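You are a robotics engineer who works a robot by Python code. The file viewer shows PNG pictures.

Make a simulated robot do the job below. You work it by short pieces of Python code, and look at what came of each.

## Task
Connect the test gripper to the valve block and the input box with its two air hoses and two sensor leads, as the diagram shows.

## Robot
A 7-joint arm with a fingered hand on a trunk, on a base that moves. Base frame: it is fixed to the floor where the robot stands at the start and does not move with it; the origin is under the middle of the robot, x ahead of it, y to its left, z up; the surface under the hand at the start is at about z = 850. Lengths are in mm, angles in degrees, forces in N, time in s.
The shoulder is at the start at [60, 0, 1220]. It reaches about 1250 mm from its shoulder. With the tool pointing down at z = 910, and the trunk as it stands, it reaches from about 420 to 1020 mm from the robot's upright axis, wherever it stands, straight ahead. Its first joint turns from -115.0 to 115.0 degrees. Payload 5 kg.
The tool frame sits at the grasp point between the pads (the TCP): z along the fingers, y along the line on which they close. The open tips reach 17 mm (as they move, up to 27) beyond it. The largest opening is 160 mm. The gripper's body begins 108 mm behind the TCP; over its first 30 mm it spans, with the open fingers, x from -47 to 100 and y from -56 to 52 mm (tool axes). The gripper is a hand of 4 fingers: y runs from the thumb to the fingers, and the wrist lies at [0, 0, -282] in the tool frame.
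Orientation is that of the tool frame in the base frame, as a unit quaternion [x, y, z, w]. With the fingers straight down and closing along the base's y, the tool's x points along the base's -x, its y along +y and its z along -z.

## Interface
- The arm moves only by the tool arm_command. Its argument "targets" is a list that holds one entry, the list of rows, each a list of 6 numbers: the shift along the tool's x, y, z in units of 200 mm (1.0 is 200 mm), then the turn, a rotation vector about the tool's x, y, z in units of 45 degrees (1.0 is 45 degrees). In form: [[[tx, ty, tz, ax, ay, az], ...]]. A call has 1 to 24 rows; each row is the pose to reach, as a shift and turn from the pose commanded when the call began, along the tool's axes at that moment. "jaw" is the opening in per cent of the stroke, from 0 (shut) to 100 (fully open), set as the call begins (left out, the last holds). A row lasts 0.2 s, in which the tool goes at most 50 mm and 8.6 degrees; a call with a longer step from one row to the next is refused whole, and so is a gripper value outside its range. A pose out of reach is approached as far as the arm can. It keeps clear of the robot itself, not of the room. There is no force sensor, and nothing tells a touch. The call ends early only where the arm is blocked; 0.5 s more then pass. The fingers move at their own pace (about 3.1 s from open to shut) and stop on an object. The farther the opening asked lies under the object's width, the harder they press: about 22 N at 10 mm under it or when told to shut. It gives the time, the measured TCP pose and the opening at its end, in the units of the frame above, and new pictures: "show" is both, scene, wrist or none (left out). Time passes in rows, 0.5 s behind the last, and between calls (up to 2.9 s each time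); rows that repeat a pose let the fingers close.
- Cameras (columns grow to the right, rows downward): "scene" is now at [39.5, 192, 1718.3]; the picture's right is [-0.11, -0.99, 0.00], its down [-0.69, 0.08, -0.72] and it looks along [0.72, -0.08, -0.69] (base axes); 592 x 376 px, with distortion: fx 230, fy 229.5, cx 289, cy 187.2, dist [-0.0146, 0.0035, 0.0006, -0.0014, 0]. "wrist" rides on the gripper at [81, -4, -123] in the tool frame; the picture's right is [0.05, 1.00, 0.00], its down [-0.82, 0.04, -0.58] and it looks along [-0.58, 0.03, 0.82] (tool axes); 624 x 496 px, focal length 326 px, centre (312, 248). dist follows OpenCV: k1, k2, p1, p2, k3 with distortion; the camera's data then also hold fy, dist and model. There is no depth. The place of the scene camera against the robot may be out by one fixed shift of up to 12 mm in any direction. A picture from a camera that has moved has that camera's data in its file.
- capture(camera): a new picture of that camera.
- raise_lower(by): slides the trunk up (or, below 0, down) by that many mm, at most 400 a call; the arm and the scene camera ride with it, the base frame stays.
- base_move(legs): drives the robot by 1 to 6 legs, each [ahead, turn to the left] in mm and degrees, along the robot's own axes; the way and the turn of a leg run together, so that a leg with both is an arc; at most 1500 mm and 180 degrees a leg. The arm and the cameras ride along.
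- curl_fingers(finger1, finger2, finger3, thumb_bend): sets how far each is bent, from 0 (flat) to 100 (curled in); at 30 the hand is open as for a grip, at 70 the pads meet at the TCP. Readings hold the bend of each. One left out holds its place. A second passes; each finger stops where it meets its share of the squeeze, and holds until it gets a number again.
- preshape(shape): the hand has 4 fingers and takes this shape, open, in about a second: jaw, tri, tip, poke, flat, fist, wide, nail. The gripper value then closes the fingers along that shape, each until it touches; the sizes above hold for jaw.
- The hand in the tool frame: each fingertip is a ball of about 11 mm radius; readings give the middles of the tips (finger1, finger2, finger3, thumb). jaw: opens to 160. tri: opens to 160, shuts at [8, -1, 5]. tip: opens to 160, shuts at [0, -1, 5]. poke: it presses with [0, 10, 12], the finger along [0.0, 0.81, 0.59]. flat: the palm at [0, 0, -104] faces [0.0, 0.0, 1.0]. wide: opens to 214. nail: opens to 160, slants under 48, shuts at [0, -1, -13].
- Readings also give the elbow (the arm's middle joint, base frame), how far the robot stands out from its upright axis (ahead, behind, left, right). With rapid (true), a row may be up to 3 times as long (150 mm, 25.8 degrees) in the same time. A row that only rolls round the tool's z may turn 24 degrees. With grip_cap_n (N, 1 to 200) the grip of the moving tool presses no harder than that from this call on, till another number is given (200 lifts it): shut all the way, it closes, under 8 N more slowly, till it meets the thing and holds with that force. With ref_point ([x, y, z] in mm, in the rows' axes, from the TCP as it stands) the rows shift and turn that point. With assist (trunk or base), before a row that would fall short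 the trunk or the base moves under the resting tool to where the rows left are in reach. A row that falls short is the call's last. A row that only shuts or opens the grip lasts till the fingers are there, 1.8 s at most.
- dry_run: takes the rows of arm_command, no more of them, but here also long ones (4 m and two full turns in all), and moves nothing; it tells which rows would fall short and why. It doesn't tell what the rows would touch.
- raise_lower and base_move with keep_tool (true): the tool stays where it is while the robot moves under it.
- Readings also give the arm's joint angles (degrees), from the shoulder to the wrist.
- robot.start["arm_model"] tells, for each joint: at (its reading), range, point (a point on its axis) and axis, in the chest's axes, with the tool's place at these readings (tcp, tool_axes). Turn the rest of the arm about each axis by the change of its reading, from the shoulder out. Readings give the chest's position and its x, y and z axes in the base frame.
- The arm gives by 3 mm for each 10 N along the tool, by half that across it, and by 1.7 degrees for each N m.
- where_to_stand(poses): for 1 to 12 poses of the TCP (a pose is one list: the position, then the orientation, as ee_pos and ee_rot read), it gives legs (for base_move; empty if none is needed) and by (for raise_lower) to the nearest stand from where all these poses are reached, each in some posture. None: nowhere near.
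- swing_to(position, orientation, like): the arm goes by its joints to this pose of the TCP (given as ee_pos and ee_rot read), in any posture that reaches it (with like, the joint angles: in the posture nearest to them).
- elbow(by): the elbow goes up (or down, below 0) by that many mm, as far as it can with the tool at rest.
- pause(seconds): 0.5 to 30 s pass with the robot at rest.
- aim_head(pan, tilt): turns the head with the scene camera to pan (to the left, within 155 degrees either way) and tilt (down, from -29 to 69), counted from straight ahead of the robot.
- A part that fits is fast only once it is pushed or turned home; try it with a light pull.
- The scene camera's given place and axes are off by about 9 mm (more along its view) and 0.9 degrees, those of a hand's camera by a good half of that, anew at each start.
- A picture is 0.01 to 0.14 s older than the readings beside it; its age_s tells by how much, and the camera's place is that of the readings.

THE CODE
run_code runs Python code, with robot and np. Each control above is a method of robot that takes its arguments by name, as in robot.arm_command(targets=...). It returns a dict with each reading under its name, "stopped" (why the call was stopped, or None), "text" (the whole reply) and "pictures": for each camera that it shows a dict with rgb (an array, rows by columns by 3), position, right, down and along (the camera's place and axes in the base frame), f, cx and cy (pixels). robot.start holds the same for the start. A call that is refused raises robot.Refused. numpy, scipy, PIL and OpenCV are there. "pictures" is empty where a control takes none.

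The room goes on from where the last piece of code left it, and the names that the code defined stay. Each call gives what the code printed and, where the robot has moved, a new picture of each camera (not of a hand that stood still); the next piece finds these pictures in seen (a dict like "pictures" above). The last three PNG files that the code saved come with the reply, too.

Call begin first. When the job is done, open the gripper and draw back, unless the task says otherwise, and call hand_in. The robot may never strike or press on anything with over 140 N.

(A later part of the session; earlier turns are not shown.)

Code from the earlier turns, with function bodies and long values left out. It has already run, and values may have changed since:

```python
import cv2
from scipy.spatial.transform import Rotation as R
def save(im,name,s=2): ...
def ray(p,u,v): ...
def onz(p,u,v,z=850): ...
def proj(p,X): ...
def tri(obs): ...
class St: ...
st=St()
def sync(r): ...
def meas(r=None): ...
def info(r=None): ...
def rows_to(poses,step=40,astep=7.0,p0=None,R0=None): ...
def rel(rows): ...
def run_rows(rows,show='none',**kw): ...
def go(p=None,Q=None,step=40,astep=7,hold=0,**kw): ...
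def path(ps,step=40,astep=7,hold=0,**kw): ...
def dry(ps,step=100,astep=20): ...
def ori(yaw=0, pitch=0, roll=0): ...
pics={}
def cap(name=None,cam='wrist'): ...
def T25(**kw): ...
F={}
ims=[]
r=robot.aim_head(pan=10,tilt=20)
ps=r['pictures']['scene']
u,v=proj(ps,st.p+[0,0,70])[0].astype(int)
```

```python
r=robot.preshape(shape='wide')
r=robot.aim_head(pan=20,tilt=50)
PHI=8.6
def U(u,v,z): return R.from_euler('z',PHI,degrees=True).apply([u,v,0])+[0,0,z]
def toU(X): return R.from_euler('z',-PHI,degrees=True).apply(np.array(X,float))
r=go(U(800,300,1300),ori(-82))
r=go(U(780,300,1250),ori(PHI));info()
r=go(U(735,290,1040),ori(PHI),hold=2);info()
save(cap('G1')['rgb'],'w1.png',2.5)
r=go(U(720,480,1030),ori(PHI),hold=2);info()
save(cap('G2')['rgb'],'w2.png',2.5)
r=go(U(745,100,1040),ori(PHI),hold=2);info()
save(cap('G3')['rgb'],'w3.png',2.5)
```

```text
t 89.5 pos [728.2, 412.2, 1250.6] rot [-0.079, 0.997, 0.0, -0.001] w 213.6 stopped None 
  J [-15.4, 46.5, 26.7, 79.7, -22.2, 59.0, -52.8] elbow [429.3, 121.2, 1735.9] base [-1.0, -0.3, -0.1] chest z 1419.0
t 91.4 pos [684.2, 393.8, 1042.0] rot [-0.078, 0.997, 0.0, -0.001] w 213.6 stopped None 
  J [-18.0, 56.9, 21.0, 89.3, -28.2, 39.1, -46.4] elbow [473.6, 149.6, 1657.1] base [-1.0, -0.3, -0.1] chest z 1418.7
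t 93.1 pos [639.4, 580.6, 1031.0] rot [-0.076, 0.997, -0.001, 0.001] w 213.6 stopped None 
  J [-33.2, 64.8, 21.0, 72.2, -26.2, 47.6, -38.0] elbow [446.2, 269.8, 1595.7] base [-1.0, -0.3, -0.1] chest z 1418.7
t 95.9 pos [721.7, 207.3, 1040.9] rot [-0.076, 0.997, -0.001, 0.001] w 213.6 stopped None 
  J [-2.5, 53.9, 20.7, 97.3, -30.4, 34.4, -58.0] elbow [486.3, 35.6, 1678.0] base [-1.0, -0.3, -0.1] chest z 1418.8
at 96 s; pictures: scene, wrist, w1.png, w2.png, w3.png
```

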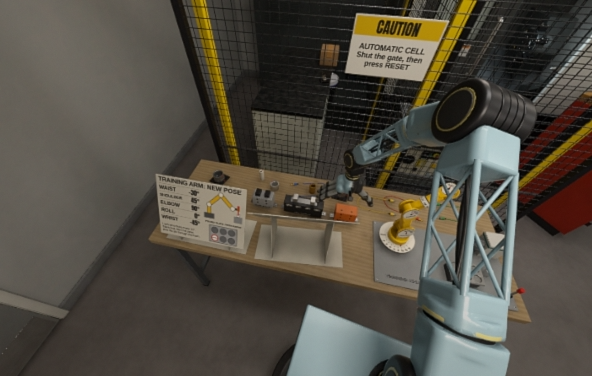

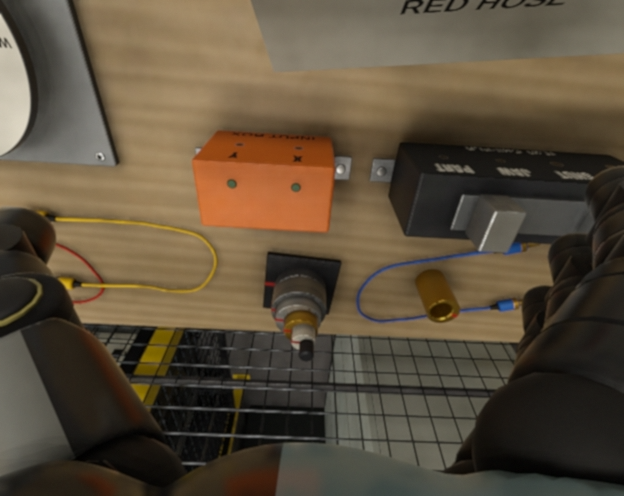

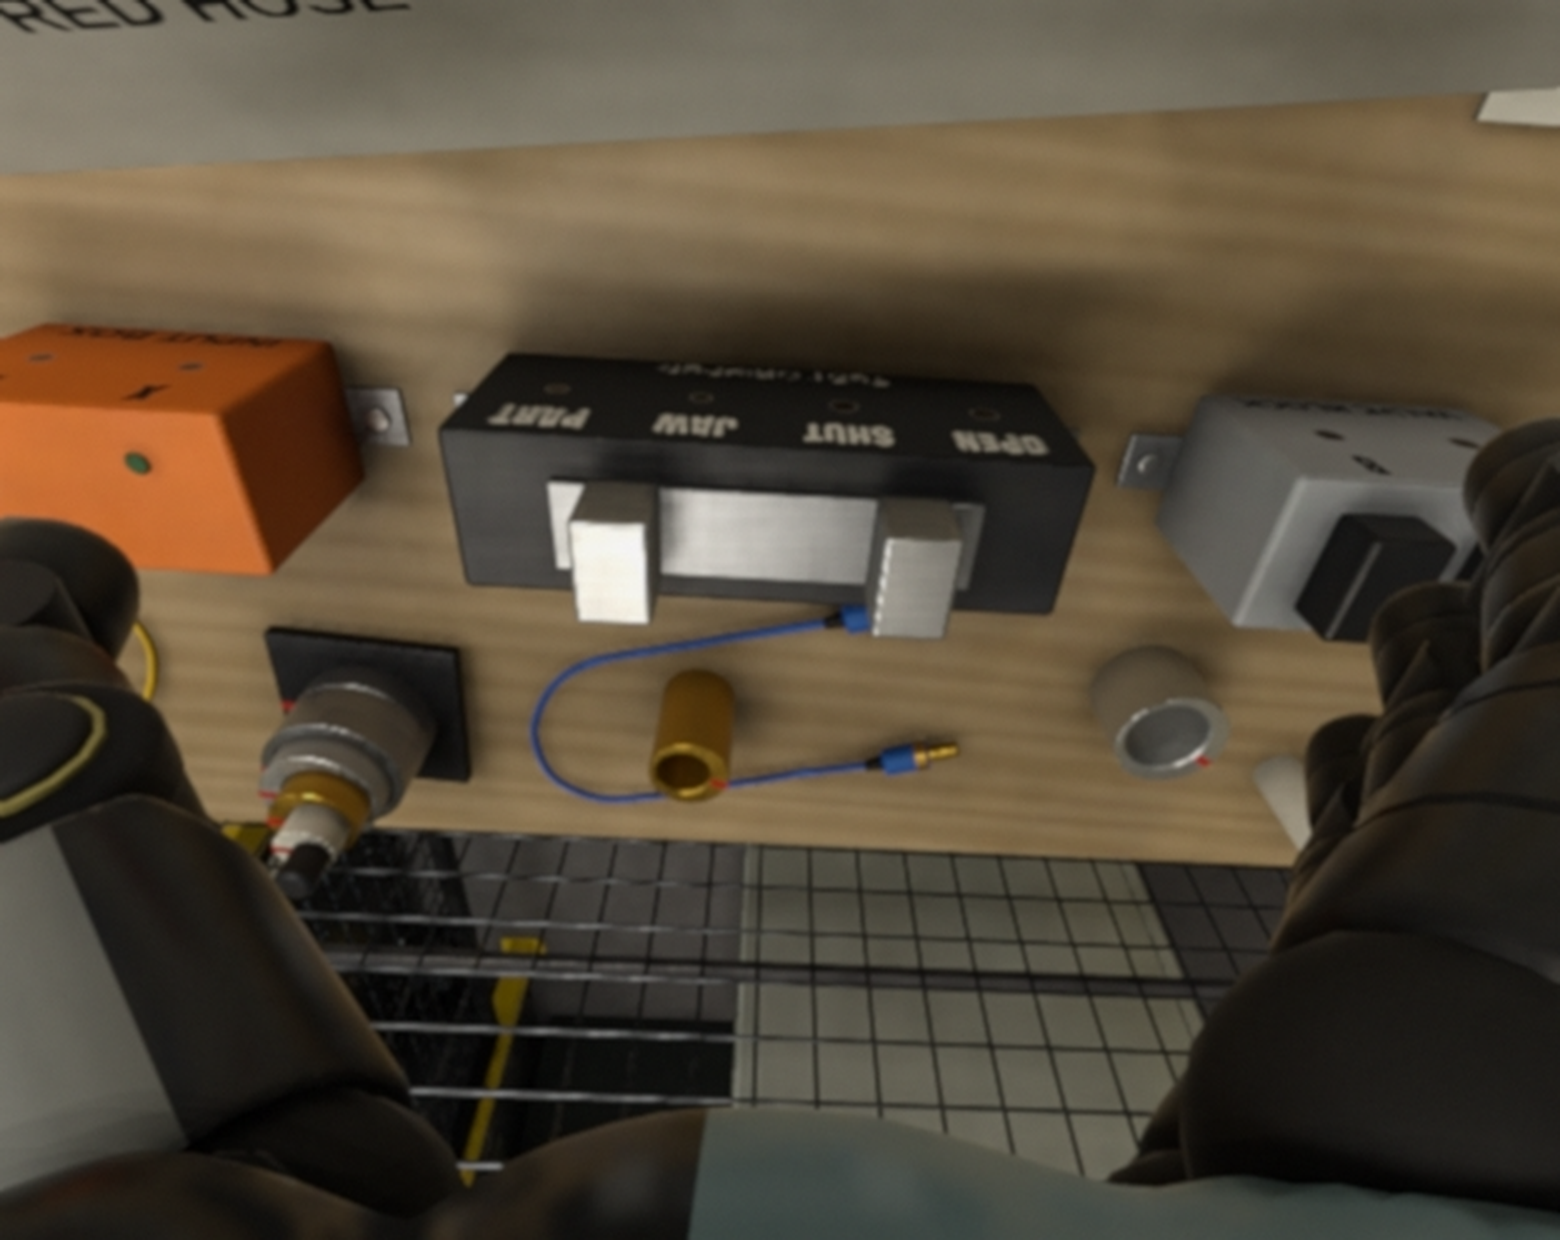

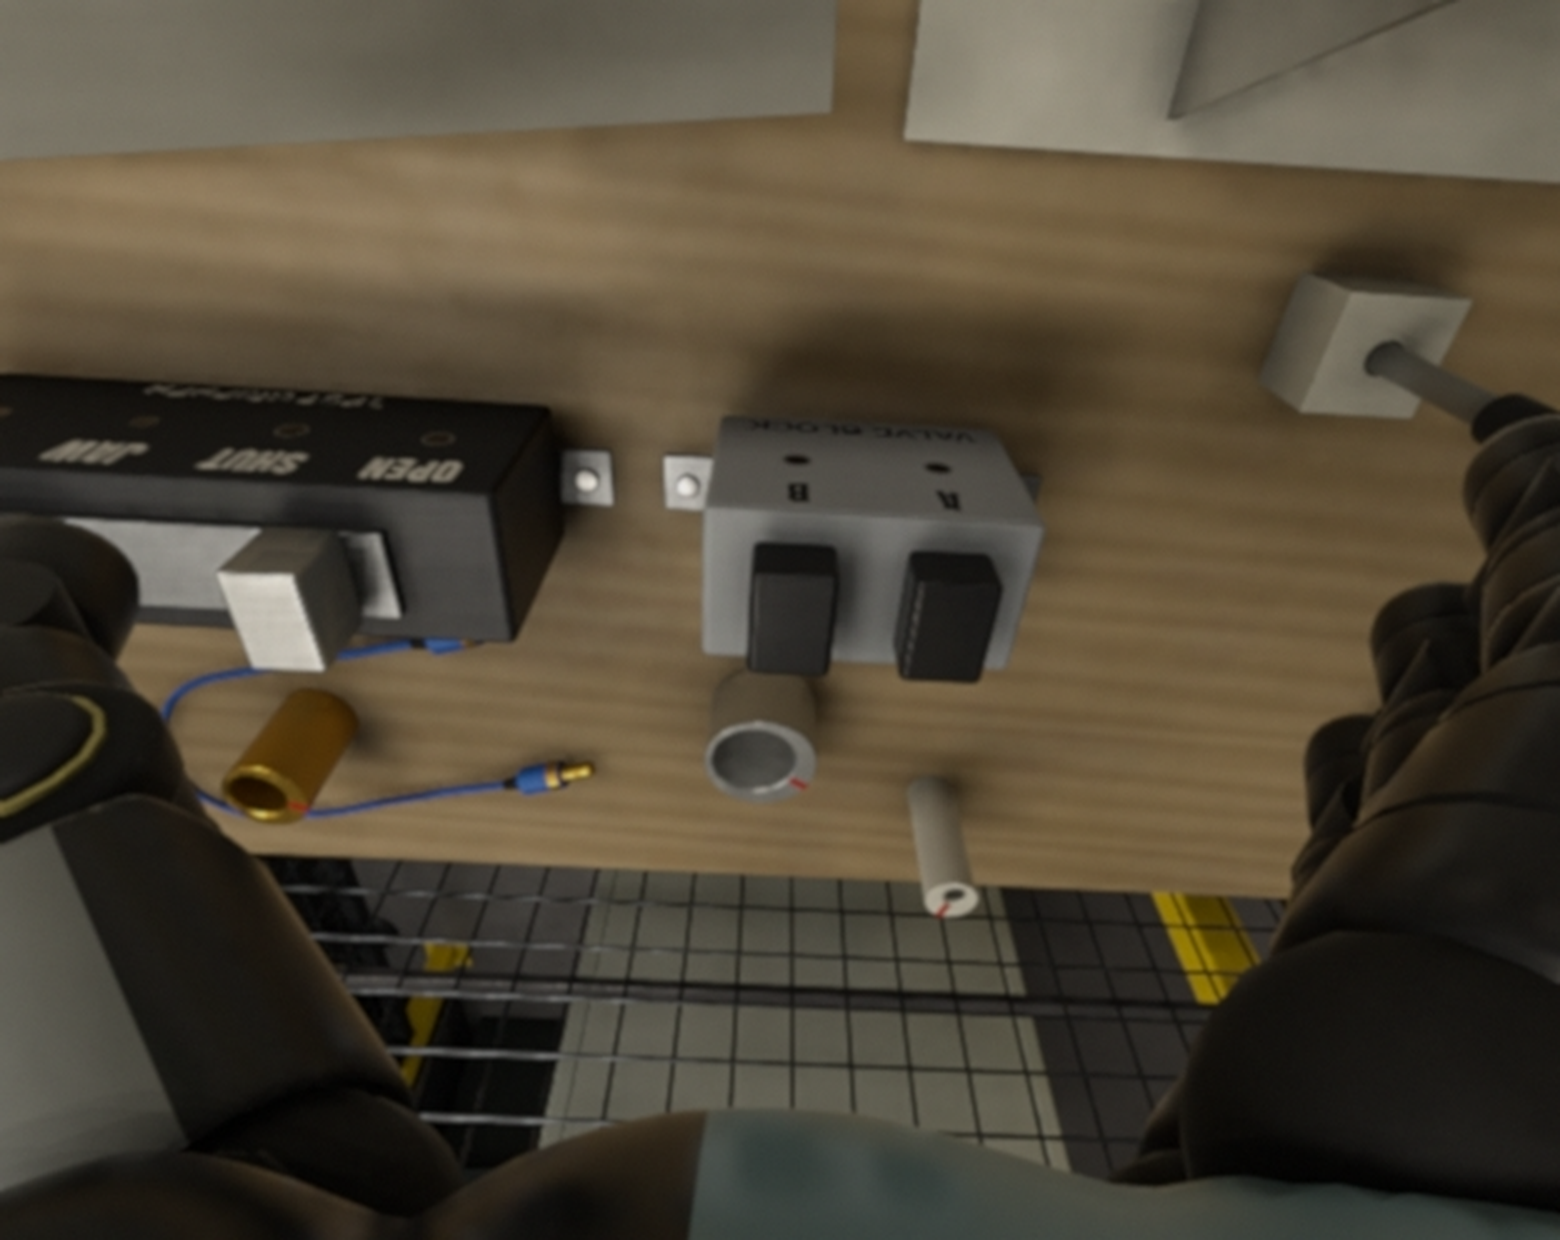

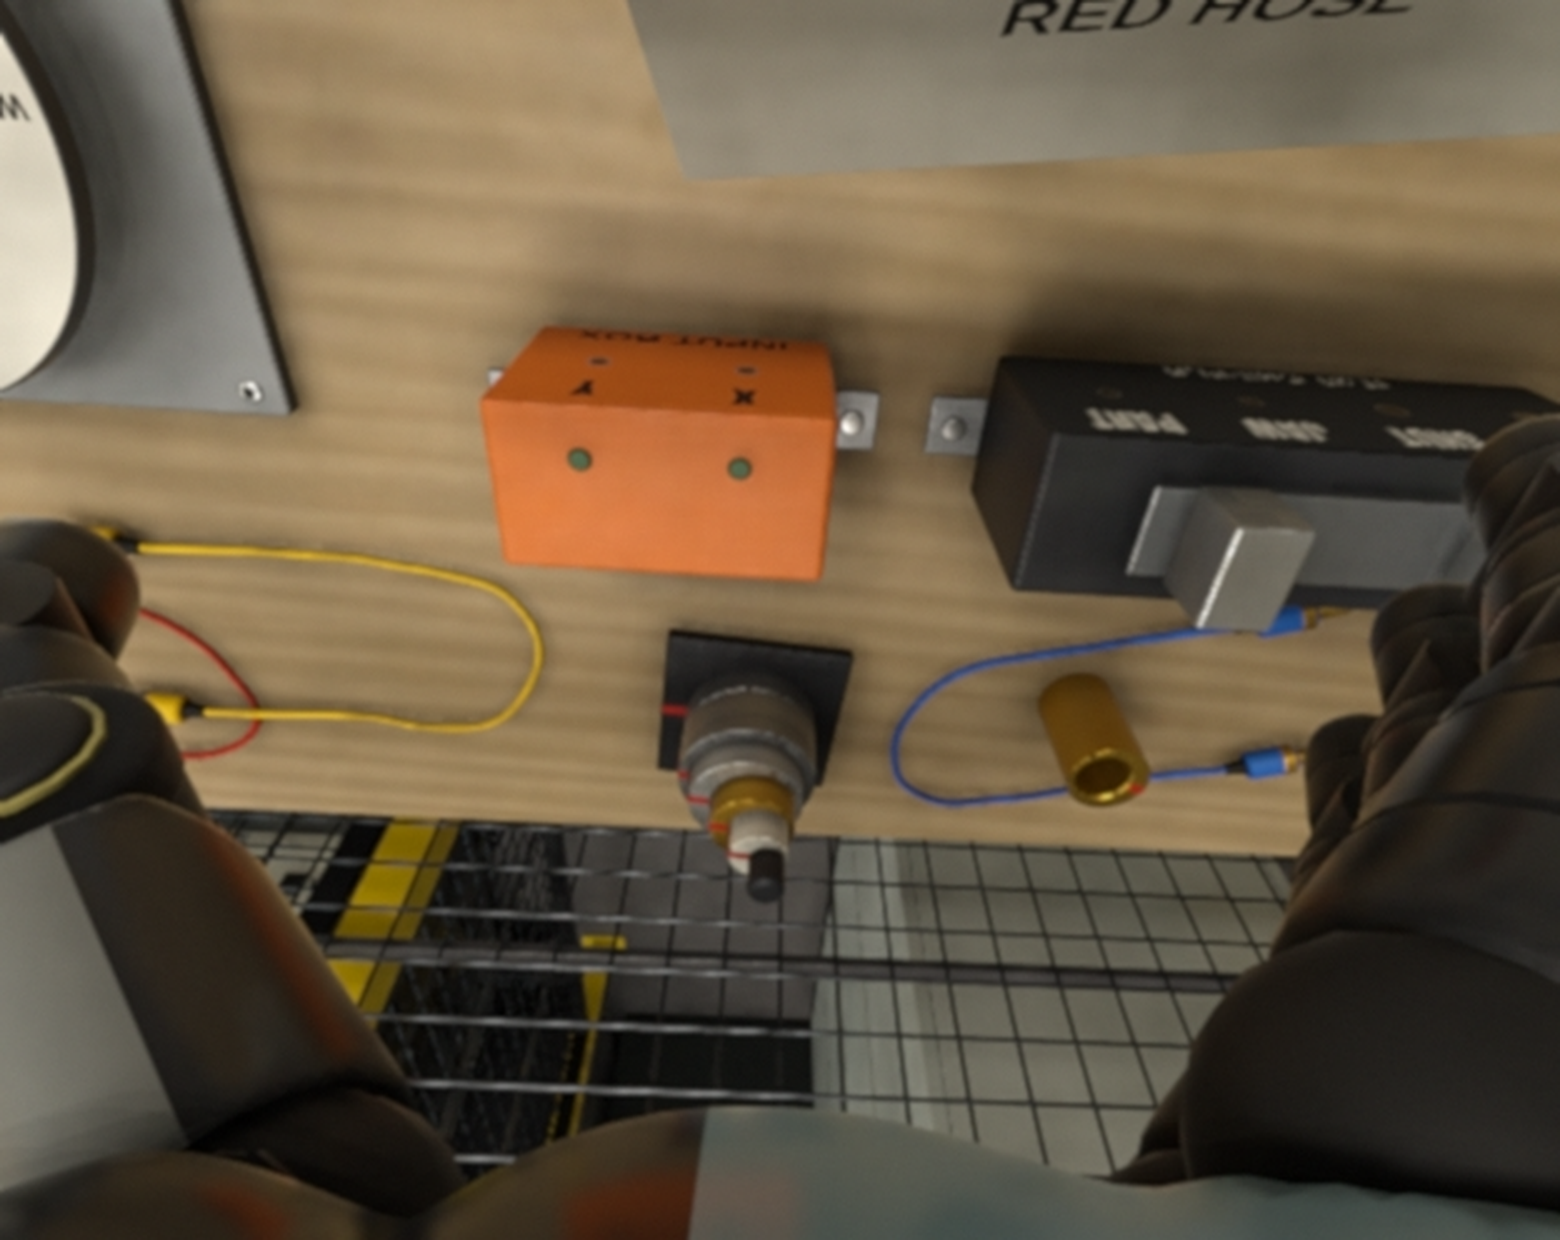

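```python
# --- rough obstacle model in table coordinates (u,v,z)
def d_box(P,lo,hi):
    q=np.maximum(np.array(lo)-P,P-np.array(hi));return np.linalg.norm(np.maximum(q,0),axis=1)+np.minimum(q.max(1),0)
def d_cap(P,a,b,r):
    a=np.array(a,float);b=np.array(b,float);t=np.clip((P-a)@(b-a)/((b-a)@(b-a)),0,1);return np.linalg.norm(P-a-t[:,None]*(b-a),axis=1)-r
BO=dict(o=np.array([694.2,71,923.5]),l=np.array([651.7,487,923.5]),tilt=30.)
def d_board(P):
    e1=BO['l']-BO['o'];L=np.linalg.norm(e1);e1=e1/L
    h=np.array([e1[1],-e1[0],0]);t=np.radians(BO['tilt'])
    e2=-h*np.sin(t)+np.array([0,0,np.cos(t)]);n=h*np.cos(t)+np.array([0,0,np.sin(t)])
    Q=(P-BO['o'])@np.stack([e1,e2,n],1)
    return d_box(Q,[0,0,-5],[L,325,0])
OB=dict(board=d_board,
 box=lambda P:d_box(P,[757,7,840],[817,115,922]),
 grip=lambda P:np.minimum(d_box(P,[757,180,840],[817,391,920]),d_box(P,[770,215,900],[805,356,957])),
 valve=lambda P:np.minimum(d_box(P,[757,454,840],[819,565,923]),d_box(P,[768,470,900],[808,550,945])),
 stack=lambda P:np.minimum(d_cap(P,[953,105,850],[953,105,880],32),d_cap(P,[953,105,850],[953,105,950],14)),
 brass=lambda P:d_cap(P,[929,256,850],[929,256,888],16),
 ring=lambda P:d_cap(P,[905,465,850],[905,465,865],26),
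 tube=lambda P:d_cap(P,[955,555,850],[955,555,910],12),
 knob=lambda P:d_cap(P,[713,684,850],[713,684,945],25),
 board2=lambda P:d_box(P,[440,510,850],[660,1000,1190]),
 fence=lambda P:1195-P[:,0],
 tarm=lambda P:np.minimum(d_cap(P,[735,-200,850],[735,-200,1060],60),d_cap(P,[735,-200,1060],[730,-290,1300],70)),
 table=lambda P:P[:,2]-846)
def hand_pts(open_y=130):
    P=[]
    for x in(-30,0,30):
        for t in np.linspace(0,1,6): P.append([x,40+(open_y-50)*t,-105+95*t,14])
    for t in np.linspace(0,1,6): P.append([0,-45-(open_y-55)*t,-105+95*t,16])
    for x in(-30,30):
        for y in(-35,35):
            for z in(-125,-150): P.append([x,y,z,22])
    for y in(-20,0,15): P.append([82,y,-123,19])
    for z in(-190,-230,-282): P.append([0,0,z,55])
    return np.array(P,float)
RU=lambda:R.from_euler('z',-PHI,degrees=True)
def clear(p,Q,H=None,skip=()):
    H=hand_pts() if H is None else H
    P=RU().apply(Q.apply(H[:,:3])+p)
    d={k:float((f(P)-H[:,3]).min()) for k,f in OB.items() if k not in skip}
    k=min(d,key=d.get);return round(d[k],1),k
def clear_path(ps,H=None,skip=()):
    return min(clear(p,Q,H,skip) for p,Q in rows_to(ps,10,3))
CAMP=np.array([81,-4,-123.]);CAMA=np.array([-0.58,0.03,0.82]);CAMA/=np.linalg.norm(CAMA)
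def lookpose(target,dist,Q,up=0):
    # camera axis (turned 'up' deg toward tool +z) passes through target
    a=R.from_euler('y',up,degrees=True).apply(CAMA)
    return np.array(target)-Q.apply(CAMP+a*dist)
tg=U(775,62,920)
plan=[]
for yaw,pitch,roll,d,up in [(0,0,0,240,18),(0,-12,0,240,5),(25,0,0,260,20),(-25,0,0,260,15),(0,0,15,260,20),(-50,0,0,260,15),(-90,0,0,260,10),(-130,0,0,260,10),(-180,0,0,260,15),(-180,15,0,280,10),(-180,-15,0,280,20),(-180,0,-15,280,20)]:
    Q=ori(PHI+yaw,pitch,roll);p=lookpose(tg,d,Q,up);plan.append((p,Q));print(yaw,pitch,roll,toU(p),clear(p,Q))
print(clear_path(plan))
```

```text
0 0 0 [ 784.8   58.8 1026.1] (63.4, 'tarm')
0 -12 0 [ 753.4   58.8 1010.6] (53.7, 'grip')
25 0 0 [ 788.    63.9 1047.7] (74.6, 'board')
-25 0 0 [ 765.2   62.4 1040.8] (69.3, 'tarm')
0 0 15 [ 787.5   25.3 1042.4] (39.3, 'tarm')
-50 0 0 [ 766.3   66.5 1040.8] (72.4, 'board')
-90 0 0 [ 771.2   92.  1032. ] (8.1, 'board')
-130 0 0 [ 791.4   87.4 1032. ] (56.0, 'board')
-180 0 0 [ 784.    65.8 1040.8] (63.3, 'tarm')
-180 15 0 [ 845.8   66.4 1035.7] (85.1, 'tarm')
-180 -15 0 [ 729.9   66.4 1060.1] (62.9, 'tarm')
-180 0 -15 [ 767.7   28.2 1063.1] (27.2, 'tarm')
(7.2, 'board')
at 96 s; pictures: none, as the robot has not moved
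```

```python
plan[6]=(U(815,90,1050),plan[6][1]);plan[5]=(U(790,66,1040),plan[5][1]);plan[7]=(U(810,87,1040),plan[7][1])
print(clear_path(plan))
ims=[]
for i,(p,Q) in enumerate(plan):
    r=go(p,Q,hold=3)
    pp=cap('C%d'%i);pp['ee']=meas(r);pp['cmd']=(st.p.copy(),st.R);ims.append(pp['rgb'])
    print(i,meas(r)[0]-st.p,np.degrees((st.R.inv()*meas(r)[1]).as_rotvec()),r['joint angles'])
save(np.vstack([np.hstack(ims[i:i+3]) for i in(0,3,6,9)]),'a.png',0.9)
```

```text
(27.2, 'tarm')
0 [ 3.6 -3.5  0.3] [ 0.  -0.1 -0.1] [0.8, 57.9, 21.3, 90.3, -30.4, 37.5, -63.0]
1 [ 2.5  0.1 -0.7] [ 0.  -0.  -0.3] [1.7, 62.5, 23.7, 84.6, -26.5, 50.8, -67.2]
2 [ 3.3 -0.5  0.7] [ 0.3  0.3 -0.2] [4.0, 57.8, 27.2, 89.9, -36.3, 41.5, -83.6]
3 [ 2.7 -0.7  0.2] [ 0.1 -0.4 -0.2] [-3.3, 54.0, 15.5, 94.2, -22.5, 34.7, -42.6]
4 [ 2.2 -0.9  0.6] [ 0.2 -0.3 -0.3] [17.3, 60.9, 34.0, 90.4, -24.0, 37.8, -77.9]
5 [ 1.4 -0.9  1.6] [-0.3 -0.4 -0.3] [-7.3, 55.2, 10.5, 89.8, -15.1, 36.0, -23.4]
6 [ 3.2 -2.2  1.1] [ 0.2 -0.1 -0.3] [-15.0, 56.1, 1.4, 84.4, -2.3, 39.6, 8.6]
7 [ 1.8 -2.3  1.2] [-0.1 -0.1 -0.2] [-20.8, 56.8, -7.6, 85.4, 10.1, 38.5, 39.9]
8 [ 3.3 -1.4  2.2] [ 0.1  0.  -0.5] [-26.8, 55.8, -18.2, 90.8, 25.3, 37.4, 76.7]
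9 [ 2.4 -0.7  1.2] [-0.2  0.1 -0.3] [-23.2, 69.7, -19.9, 60.9, 21.4, 67.8, 83.6]
10 [ 0.8 -3.1  4.2] [-0.  -0.  -0.3] [-23.6, 45.3, -10.0, 112.1, 30.4, 9.4, 69.1]
11 [ 3.3 -1.1  0.6] [-0.3  0.  -0.4] [-8.4, 51.8, -3.8, 94.3, 29.2, 38.4, 63.3]
at 118 s; pictures: scene, wrist, a.png
```

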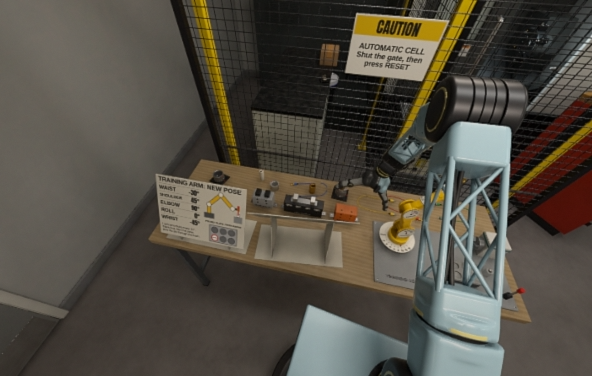

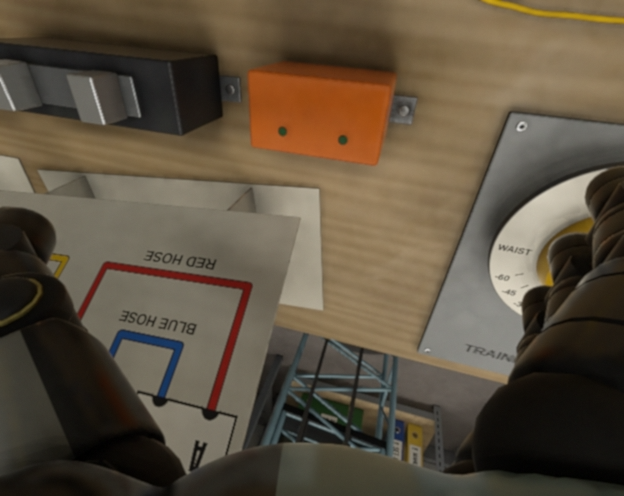

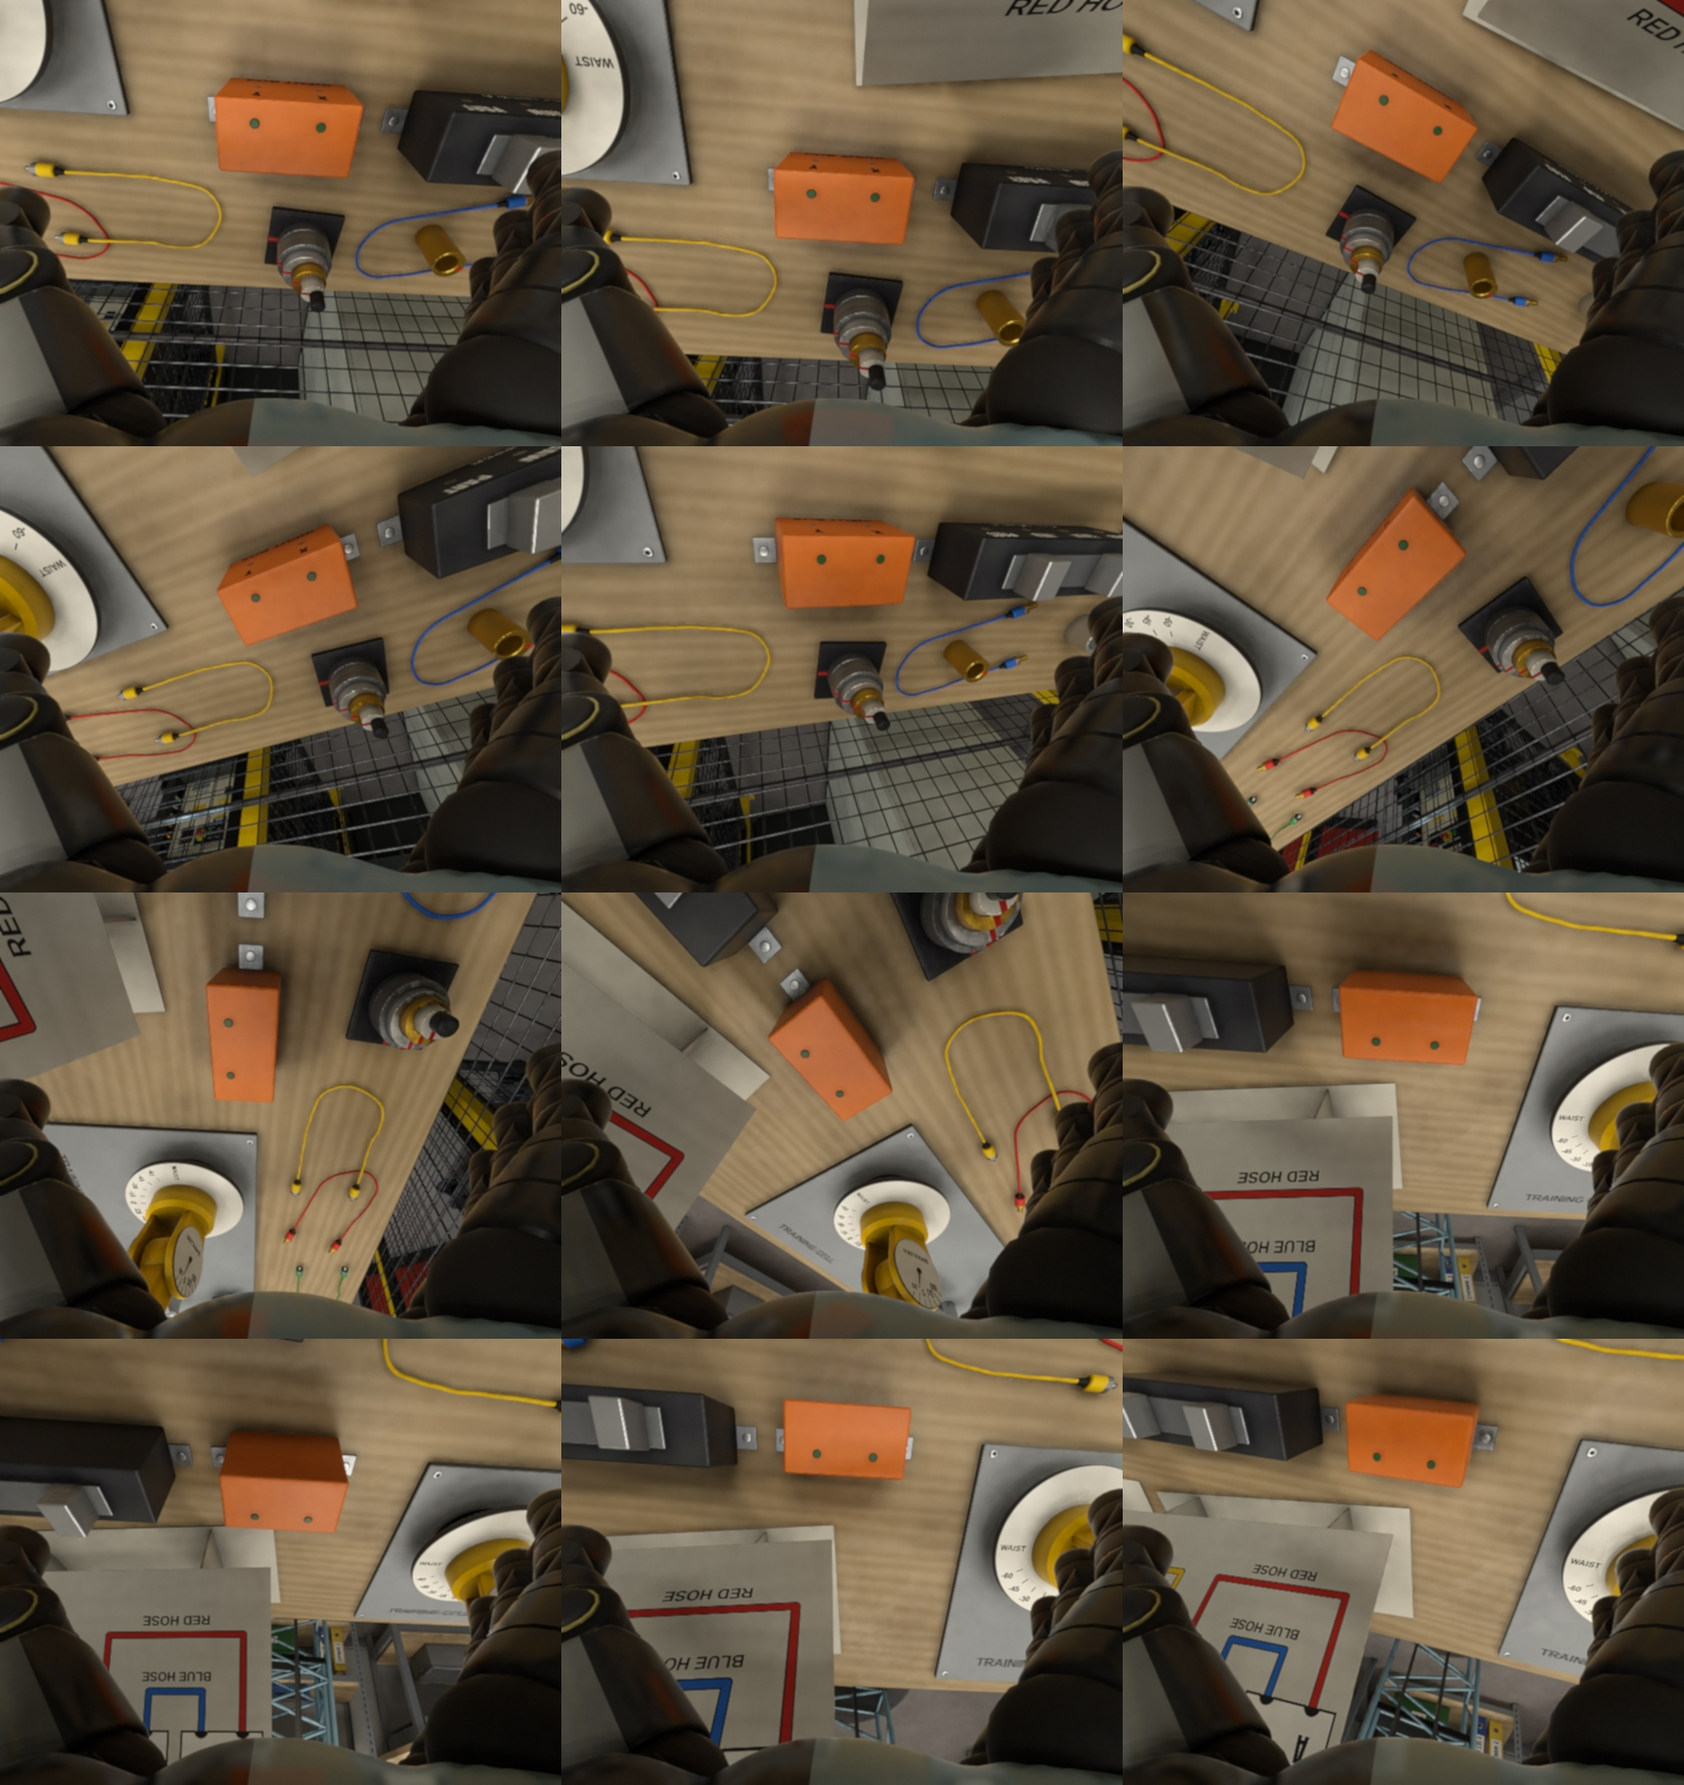

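```python
from scipy.optimize import least_squares
from scipy import ndimage as ndi
def camR(p): 
    M=np.stack([p['right'],p['down'],p['along']],1);u_,_,vt=np.linalg.svd(M);return R.from_matrix(u_@vt)
def led(p,X,w=9):
    u,v=proj(p,X)[0]
    for it in range(3):
        u0,v0=int(round(u)),int(round(v))
        if not(w<u0<624-w and w<v0<496-w): return None
        a=p['rgb'][v0-w:v0+w+1,u0-w:u0+w+1].astype(float);s=a[...,0]-a[...,1]
        bg=np.median(s);wt=np.clip((bg-s)/(bg-s.min())-0.25,0,1)
        lab,n=ndi.label(wt>0);k=lab[np.unravel_index(np.argmax(wt),wt.shape)];wt=wt*(lab==k)
        yy,xx=np.mgrid[-w:w+1,-w:w+1];u=u0+(wt*xx).sum()/wt.sum();v=v0+(wt*yy).sum()/wt.sum()
    return u,v
LY=onz(pics['G3'],232,184,922);LX=onz(pics['G3'],296,187,922)
names=['C%d'%i for i in range(12)]+['G3','G1','W0','W2','W3','W4','W5']
tracks=[]
for X in(LY,LX):
    t={}
    for n in names:
        o=led(pics[n],X,9 if n[0]!='W' else 5)
        if o: t[n]=o
    tracks.append(t);X,e=tri([(pics[n],*o) for n,o in t.items()]);print(toU(X),dict(zip(t,[tuple(x) for x in np.array(e).tolist()])))
# mount as given
for n in names[:12]:
    p=pics[n];pe,Qe=p['ee'];print(Qe.inv().apply(p['position']-pe),np.round(np.degrees((Qe.inv()*camR(p)).as_rotvec()),2),p['f'])
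```

```text
[773.5  36.2 924.8] {'C0': (2.8, 1.0), 'C1': (2.0, 3.5), 'C2': (1.8, 0.4), 'C3': (1.4, 0.9), 'C4': (0.1, -1.3), 'C5': (1.0, -1.1), 'C6': (1.6, 1.1), 'C7': (1.5, 1.1), 'C8': (3.6, 1.2), 'C9': (2.3, -0.8), 'C10': (-1.7, 2.8), 'C11': (3.5, 1.8), 'G3': (0.8, 1.1), 'W0': (-0.8, 0.0), 'W2': (-0.5, -0.1), 'W3': (1.1, 0.9), 'W4': (-0.8, -1.0), 'W5': (-2.6, 1.2)}
[773.8  86.4 924.9] {'C0': (2.7, 1.0), 'C1': (1.4, 3.4), 'C2': (1.4, 0.2), 'C3': (1.5, 0.9), 'C4': (0.2, -1.3), 'C5': (1.2, -0.9), 'C6': (1.7, 1.4), 'C7': (1.6, 1.3), 'C8': (3.7, 1.3), 'C9': (2.2, -0.7), 'C10': (-1.5, 2.9), 'C11': (3.5, 1.7), 'G3': (0.9, 1.0), 'G1': (0.5, 1.2), 'W0': (-1.0, 0.0), 'W2': (-0.3, -0.1), 'W3': (1.2, 0.9), 'W4': (-0.5, -0.9), 'W5': (-2.3, 1.2)}
[  81.5   -3.8 -122. ] [-28.  -26.6  84. ] 325.7
[  83.2   -5.3 -121.4] [-28.2 -26.8  83.9] 325.7
[  82.1   -4.2 -122.1] [-28.1 -26.8  84. ] 325.7
[  80.1   -5.5 -122.9] [-28.2 -26.4  84.1] 325.7
[  79.5   -5.5 -123.1] [-28.2 -26.7  84. ] 325.7
[  79.4   -2.4 -121.6] [-28.  -26.8  83.9] 325.7
[  82.1   -4.6 -122.2] [-28.2 -26.7  84.2] 325.7
[  82.5   -4.8 -121.2] [-28.2 -26.7  84.1] 325.7
[  80.1   -6.  -121.8] [-27.9 -26.7  84.1] 325.7
[  81.1   -4.9 -121.5] [-28.  -26.8  84. ] 325.7
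[  81.2   -3.8 -121.3] [-28.3 -26.7  84.1] 325.7
[  81.3   -4.9 -122.4] [-28.2 -26.8  84. ] 325.7
at 118 s; pictures: none, as the robot has not moved
```

```python
sift=cv2.SIFT_create(nfeatures=0,contrastThreshold=0.012,edgeThreshold=8)
def handmask():
    m=np.full((496,624),255,np.uint8)
    cv2.fillPoly(m,[np.array([(0,200),(62,205),(64,270),(120,370),(195,455),(280,438),(450,455),(470,390),(515,350),(515,280),(545,225),(580,215),(580,160),(624,160),(624,496),(0,496)])],0)
    return m
HM=handmask()
def feats(p):
    g=cv2.cvtColor(p['rgb'],cv2.COLOR_RGB2GRAY)
    g=cv2.resize(g,None,fx=2,fy=2,interpolation=cv2.INTER_CUBIC)
    k,d=sift.detectAndCompute(g,cv2.resize(HM,None,fx=2,fy=2,interpolation=cv2.INTER_NEAREST))
    xy=np.array([q.pt for q in k]);xy=(xy-0.25+.5)/2-.5
    sz=np.array([q.size for q in k])/2
    ok=sz<9
    d=d[ok];d=np.sqrt(d/d.sum(1,keepdims=True))
    return xy[ok],d.astype(np.float32)
names=['C%d'%i for i in range(12)]+['G1','G2','G3','W0','W1','W2','W3','W4','W5']
FE={n:feats(pics[n]) for n in names}
print({n:len(FE[n][0]) for n in names})
def rays(p,xy):
    d=np.c_[(xy[:,0]-p['cx'])/p['f'],(xy[:,1]-p['cy'])/p['f'],np.ones(len(xy))];d=camR(p).apply(d);return d/np.linalg.norm(d,axis=1,keepdims=True)
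par={}
def find(a):
    while par.setdefault(a,a)!=a: a=par[a]
    return a
bf=cv2.BFMatcher()
nm=0
for i,a in enumerate(names):
    for b in names[i+1:]:
        ms=bf.knnMatch(FE[a][1],FE[b][1],k=2)
        for m,m2 in ms:
            if m.distance<0.72*m2.distance and m.distance<0.45:
                X,e=tri([(pics[a],*FE[a][0][m.queryIdx]),(pics[b],*FE[b][0][m.trainIdx])]);Xu=toU(X)
                if np.abs(e).max()<4.5 and 830<Xu[2]<1200 and 400<Xu[0]<1020:
                    par[find((a,m.queryIdx))]=find((b,m.trainIdx));nm+=1
gr={}
for k in list(par): gr.setdefault(find(k),[]).append(k)
tr2=[]
for g in gr.values():
    t={}
    for n,i in g: t.setdefault(n,FE[n][0][i])
    if len(t)>=3:
        X,e=tri([(pics[n],*o) for n,o in t.items()])
        if np.abs(e).max()<6: tr2.append(t)
print(nm,len(tr2),{n:sum(n in t for t in tr2) for n in names})
```

```text
{'C0': 1302, 'C1': 753, 'C2': 1797, 'C3': 1722, 'C4': 1761, 'C5': 1671, 'C6': 1628, 'C7': 689, 'C8': 686, 'C9': 736, 'C10': 565, 'C11': 889, 'G1': 1256, 'G2': 968, 'G3': 1380, 'W0': 1796, 'W1': 3604, 'W2': 3096, 'W3': 2358, 'W4': 3029, 'W5': 1490}
3156 390 {'C0': 96, 'C1': 107, 'C2': 120, 'C3': 116, 'C4': 82, 'C5': 98, 'C6': 66, 'C7': 78, 'C8': 125, 'C9': 83, 'C10': 113, 'C11': 108, 'G1': 25, 'G2': 6, 'G3': 116, 'W0': 51, 'W1': 62, 'W2': 71, 'W3': 68, 'W4': 59, 'W5': 44}
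at 118 s; pictures: none, as the robot has not moved
```

```python
from scipy.sparse import lil_matrix
for k,v in F.items():
    tracks.append({n:((q[0]+.5)/2.5-.5,(q[1]+.5)/2.5-.5) for n,q in v.items()})
def h25(**kw): return {n:((q[0]+.5)/2.5-.5,(q[1]+.5)/2.5-.5) for n,q in kw.items()}
man=dict(sPART=h25(G1=(557,389),G3=(1110,393)),sJAW=h25(G1=(700,397),G3=(1253,402),G2=(146,422)),sSHUT=h25(G1=(843,406),G3=(1392,410),G2=(291,430)),sOPEN=h25(G1=(984,414),G2=(437,439)),
 sB=h25(G1=(1328,435),G2=(796,459)),sA=h25(G1=(1464,443),G2=(936,468)),sX=h25(G1=(191,366),G3=(746,370)),sY=h25(G1=(38,358),G3=(599,361)),
 gfl=h25(G1=(1092,466),G2=(490,492),W2=(893,322),W3=(892,349),W5=(615,392)),gbl=h25(G1=(1052,613),G2=(513,640),W2=(884,408),W3=(886,445),W5=(608,288)),
 gfl0=h25(G1=(1033,384),G2=(548,406)),gfr0=h25(G1=(509,353),G3=(1002,357)),vfr=h25(G1=(1301,478),G2=(706,510),W2=(992,331),W3=(998,354),W5=(496,387)),vbr=h25(G1=(1236,625),G2=(704,653),W2=(980,416),W3=(989,453),W5=(482,279)),
 vfl=h25(G2=(1042,526),W2=(1162,337),W3=(1172,361),W5=(307,380)),vtab=h25(G1=(1147,464),G2=(687,485),W2=(950,340),W3=(948,408),W5=(545,304)),bbl=h25(G2=(831,112),W3=(1064,165),W5=(480,547)))
allT=tracks+list(man.values())+tr2
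keys=['LY','LX']+list(F)+list(man)
X0=np.array([tri([(pics[n],*o) for n,o in t.items()])[0] for t in allT])
ob=[(names.index(n),j,o[0],o[1]) for j,t in enumerate(allT) for n,o in t.items()];ob=np.array(ob);ci=ob[:,0].astype(int);pj=ob[:,1].astype(int)
wgt=np.where(pj<2,1/0.15,1/0.5)
C0=np.array([pics[n]['position'] for n in names]);R0=R.concatenate([camR(pics[n]) for n in names]);nc=len(names)
def unpack(x): return x[:3],x[3:6],x[6],x[7:7+6*nc].reshape(nc,6),x[7+6*nc:].reshape(-1,3)
def poses(x):
    t,w,df,D,X=unpack(x)
    Rc=R0*R.from_rotvec(np.radians(w+D[:,3:]));Cc=C0+R0.apply(t)+D[:,:3];return Cc,Rc
def res(x):
    t,w,df,D,X=unpack(x);Cc,Rc=poses(x)
    c=np.einsum('nji,nj->ni',Rc.as_matrix()[ci],X[pj]-Cc[ci]);uv=(325.7+df)*c[:,:2]/c[:,2:]+[311.5,247.5]
    e=(uv-ob[:,2:])*wgt[:,None]
    e=e/(1+(e**2).sum(1,keepdims=True)/4)**0.35
    return np.r_[e.ravel(),(D[:,:3]/1.0).ravel(),(D[:,3:]/0.12).ravel(),t/5,w/0.6,df/0.5]
x0=np.r_[np.zeros(7+6*nc),X0.ravel()]
Sp=lil_matrix((len(res(x0)),len(x0)),dtype=int)
for k in range(len(ob)):
    for a in(0,1): Sp[2*k+a,:7]=1;Sp[2*k+a,7+6*ci[k]:13+6*ci[k]]=1;Sp[2*k+a,7+6*nc+3*pj[k]:10+6*nc+3*pj[k]]=1
Sp[2*len(ob):,:7+6*nc]=1
from scipy.optimize._numdiff import approx_derivative,group_columns
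from scipy.sparse.linalg import spsolve
import scipy.sparse as sps
Sp=Sp.tocsr();grp=group_columns(Sp)
x=x0.copy()
for it in range(30):
    f=res(x);J=approx_derivative(res,x,method='2-point',abs_step=1e-4,sparsity=(Sp,grp));Hh=(J.T@J+1e-3*sps.eye(len(x))).tocsc();dx=spsolve(Hh,-J.T@f)
    a=1
    while (res(x+a*dx)**2).sum()>(f**2).sum() and a>0.01:a/=2
    x=x+a*dx
t,w,df,D,X=unpack(x)
np.set_printoptions(precision=2)
print('t',t,'w',w,'df',df,'rms',np.median(np.abs(f[:2*len(ob)])))
cov=np.linalg.inv(Hh.toarray());print(np.sqrt(np.diag(cov))[:7])
for n,d in zip(names,D):print(n,d)
for k,q in zip(keys,X):print(k,toU(q))
```

```text
t [ 2.19  4.61 -2.97] w [ 0.31 -0.36 -0.07] df 0.09410574525210155 rms 0.34222236610999324
[0.29 0.7  1.04 0.04 0.06 0.08 0.29]
C0 [-0.45  0.54  0.47 -0.07  0.09 -0.01]
C1 [ 0.93  0.42 -0.35 -0.07  0.01  0.08]
C2 [-0.15 -0.05 -1.26 -0.03  0.03 -0.  ]
C3 [ 0.04  0.94  0.41 -0.04 -0.11 -0.09]
C4 [-0.98  0.12 -0.23  0.09  0.08  0.09]
C5 [-0.58  0.5  -0.53  0.09 -0.05  0.1 ]
C6 [ 0.41  0.02  0.1  -0.04  0.04 -0.09]
C7 [ 0.65 -0.06  0.55 -0.03 -0.03 -0.05]
C8 [ 0.48 -1.28  0.26 -0.01  0.07  0.1 ]
C9 [ 0.43 -0.76  0.04 -0.02 -0.    0.02]
C10 [-0.14  1.4   0.01  0.04 -0.13 -0.07]
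C11 [-0.65 -0.3  -0.28  0.09  0.02  0.07]
G1 [ 0.8  -0.37 -0.64 -0.   -0.1  -0.08]
G2 [ 0.01 -0.83  0.68  0.03 -0.04 -0.11]
G3 [ 0.48 -0.58  0.82  0.03  0.09 -0.03]
W0 [ 0.42 -0.28 -0.1  -0.05 -0.03 -0.05]
W1 [-0.51 -0.86  0.08  0.12 -0.04 -0.04]
W2 [ 0.22 -0.2   0.29 -0.02  0.07 -0.06]
W3 [-0.35  0.69  0.14 -0.03  0.1   0.09]
W4 [ 0.03 -0.11 -0.31 -0.01 -0.02  0.02]
W5 [-1.    1.15 -0.11 -0.02 -0.07  0.11]
LY [773.77  36.43 930.65]
LX [774.11  86.44 930.64]
box_fr [756.78   8.49 925.19]
box_fl [756.95 113.77 928.59]
box_br [814.33   8.72 928.3 ]
box_bl [815.33 115.18 928.26]
g_fr [758.39 182.94 925.8 ]
g_fl [758.74 390.93 925.29]
g_br [815.51 183.07 927.3 ]
g_bl [816.31 390.96 924.63]
v_fr [760.43 455.96 930.76]
v_fl [760.37 564.67 929.37]
v_br [818.75 456.9  926.41]
v_bl [819.12 566.47 926.1 ]
board_br [694.29  70.62 926.41]
board_bl [651.05 487.35 924.86]
foot_r [693.29  71.17 855.94]
foot_l [649.05 487.81 850.14]
red1 [655.19  96.58 991.73]
red2 [639.52 250.28 991.09]
yel2 [617.87 455.68 990.95]
knob [715.04 684.23 946.06]
brass [929.14 256.82 902.24]
tabscrew [786.23 127.97 853.41]
platecorner [794.41 -95.07 854.53]
sPART [756.53 211.77 892.7 ]
sJAW [757.03 261.96 892.32]
sSHUT [757.21 311.34 892.36]
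sOPEN [757.48 361.24 892.25]
sB [758.52 486.   891.15]
sA [758.59 535.41 892.  ]
sX [755.89  86.48 891.12]
sY [755.03  37.02 893.19]
gfl [759.21 389.87 927.11]
gbl [816.2  389.96 928.2 ]
gfl0 [759.12 389.44 851.38]
gfr0 [758.24 183.73 851.58]
vfr [760.28 457.3  928.22]
vbr [818.51 456.92 927.12]
vfl [760.17 564.46 928.63]
vtab [788.67 443.67 854.22]
bbl [652.32 487.22 926.75]
at 118 s; pictures: none, as the robot has not moved
```

```python
CT,CW=t.copy(),w.copy()
def fix(p):
    if p.get('fixed') or 'dist' in p: return p
    q=dict(p);Rc=camR(p);q['position']=np.array(p['position'])+Rc.apply(CT);M=(Rc*R.from_rotvec(np.radians(CW))).as_matrix()
    q['right'],q['down'],q['along']=M.T;q['cx'],q['cy']=311.5,247.5;q['fixed']=True;return q
Cc,Rc=poses(x)
for i,n in enumerate(names):
    q=fix(pics[n]);q['position']=Cc[i];q['right'],q['down'],q['along']=Rc[i].as_matrix().T;pics[n]=q
pics['W5a']=fix(pics['W5a'])
MAP={k:q.copy() for k,q in zip(keys,X)}
def cap(name=None,cam='wrist'):
    r=robot.capture(camera=cam);p=fix(r['pictures'][cam])
    if 'ee_pos' in r: p['ee']=meas(r)
    p['cmd']=(st.p.copy(),st.R)
    if name: pics[name]=p
    return p
PHI=8.2
BO['o']=toU(MAP['board_br']);BO['l']=toU(MAP['bbl']);BO['l'][2]=BO['o'][2]=926.5
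for k in ['board_br','bbl','red1','red2','yel2','box_fr','box_fl','g_fr','gfl','vfr','vfl']:print(k,toU(MAP[k]))
r=go(U(850,130,1150),ori(PHI-130));
r=go(U(880,80,1200),ori(PHI-90),hold=2);save(cap('T1')['rgb'],'w1.png',2.5)
r=go(U(800,130,1330),ori(PHI-90,15),hold=2);save(cap('T2')['rgb'],'w2.png',2.5);info()
print(robot.capture(camera='wrist').keys())
```

```text
board_br [693.78  75.47 926.41]
bbl [648.91 491.76 926.75]
red1 [654.5  101.15 991.73]
red2 [637.75 254.74 991.09]
yel2 [614.68 459.98 990.95]
box_fr [756.7   13.78 925.19]
box_fl [756.14 119.06 928.59]
g_fr [757.1  188.23 925.8 ]
gfl [756.47 395.16 927.11]
vfr [757.07 462.6  928.22]
vfl [756.22 569.75 928.63]
t 123.7 pos [776.4, 244.3, 1331.0] rot [0.646, 0.752, -0.082, 0.101] w 213.6 stopped None 
  J [-26.5, 38.5, -3.8, 79.8, -13.3, 65.8, 20.7] elbow [371.7, 151.0, 1784.4] base [-1.0, -0.3, -0.1] chest z 1418.4
dict_keys(['stopped', 'text', 'taken', 'pictures'])
at 124 s; pictures: scene, wrist, w1.png, w2.png
```

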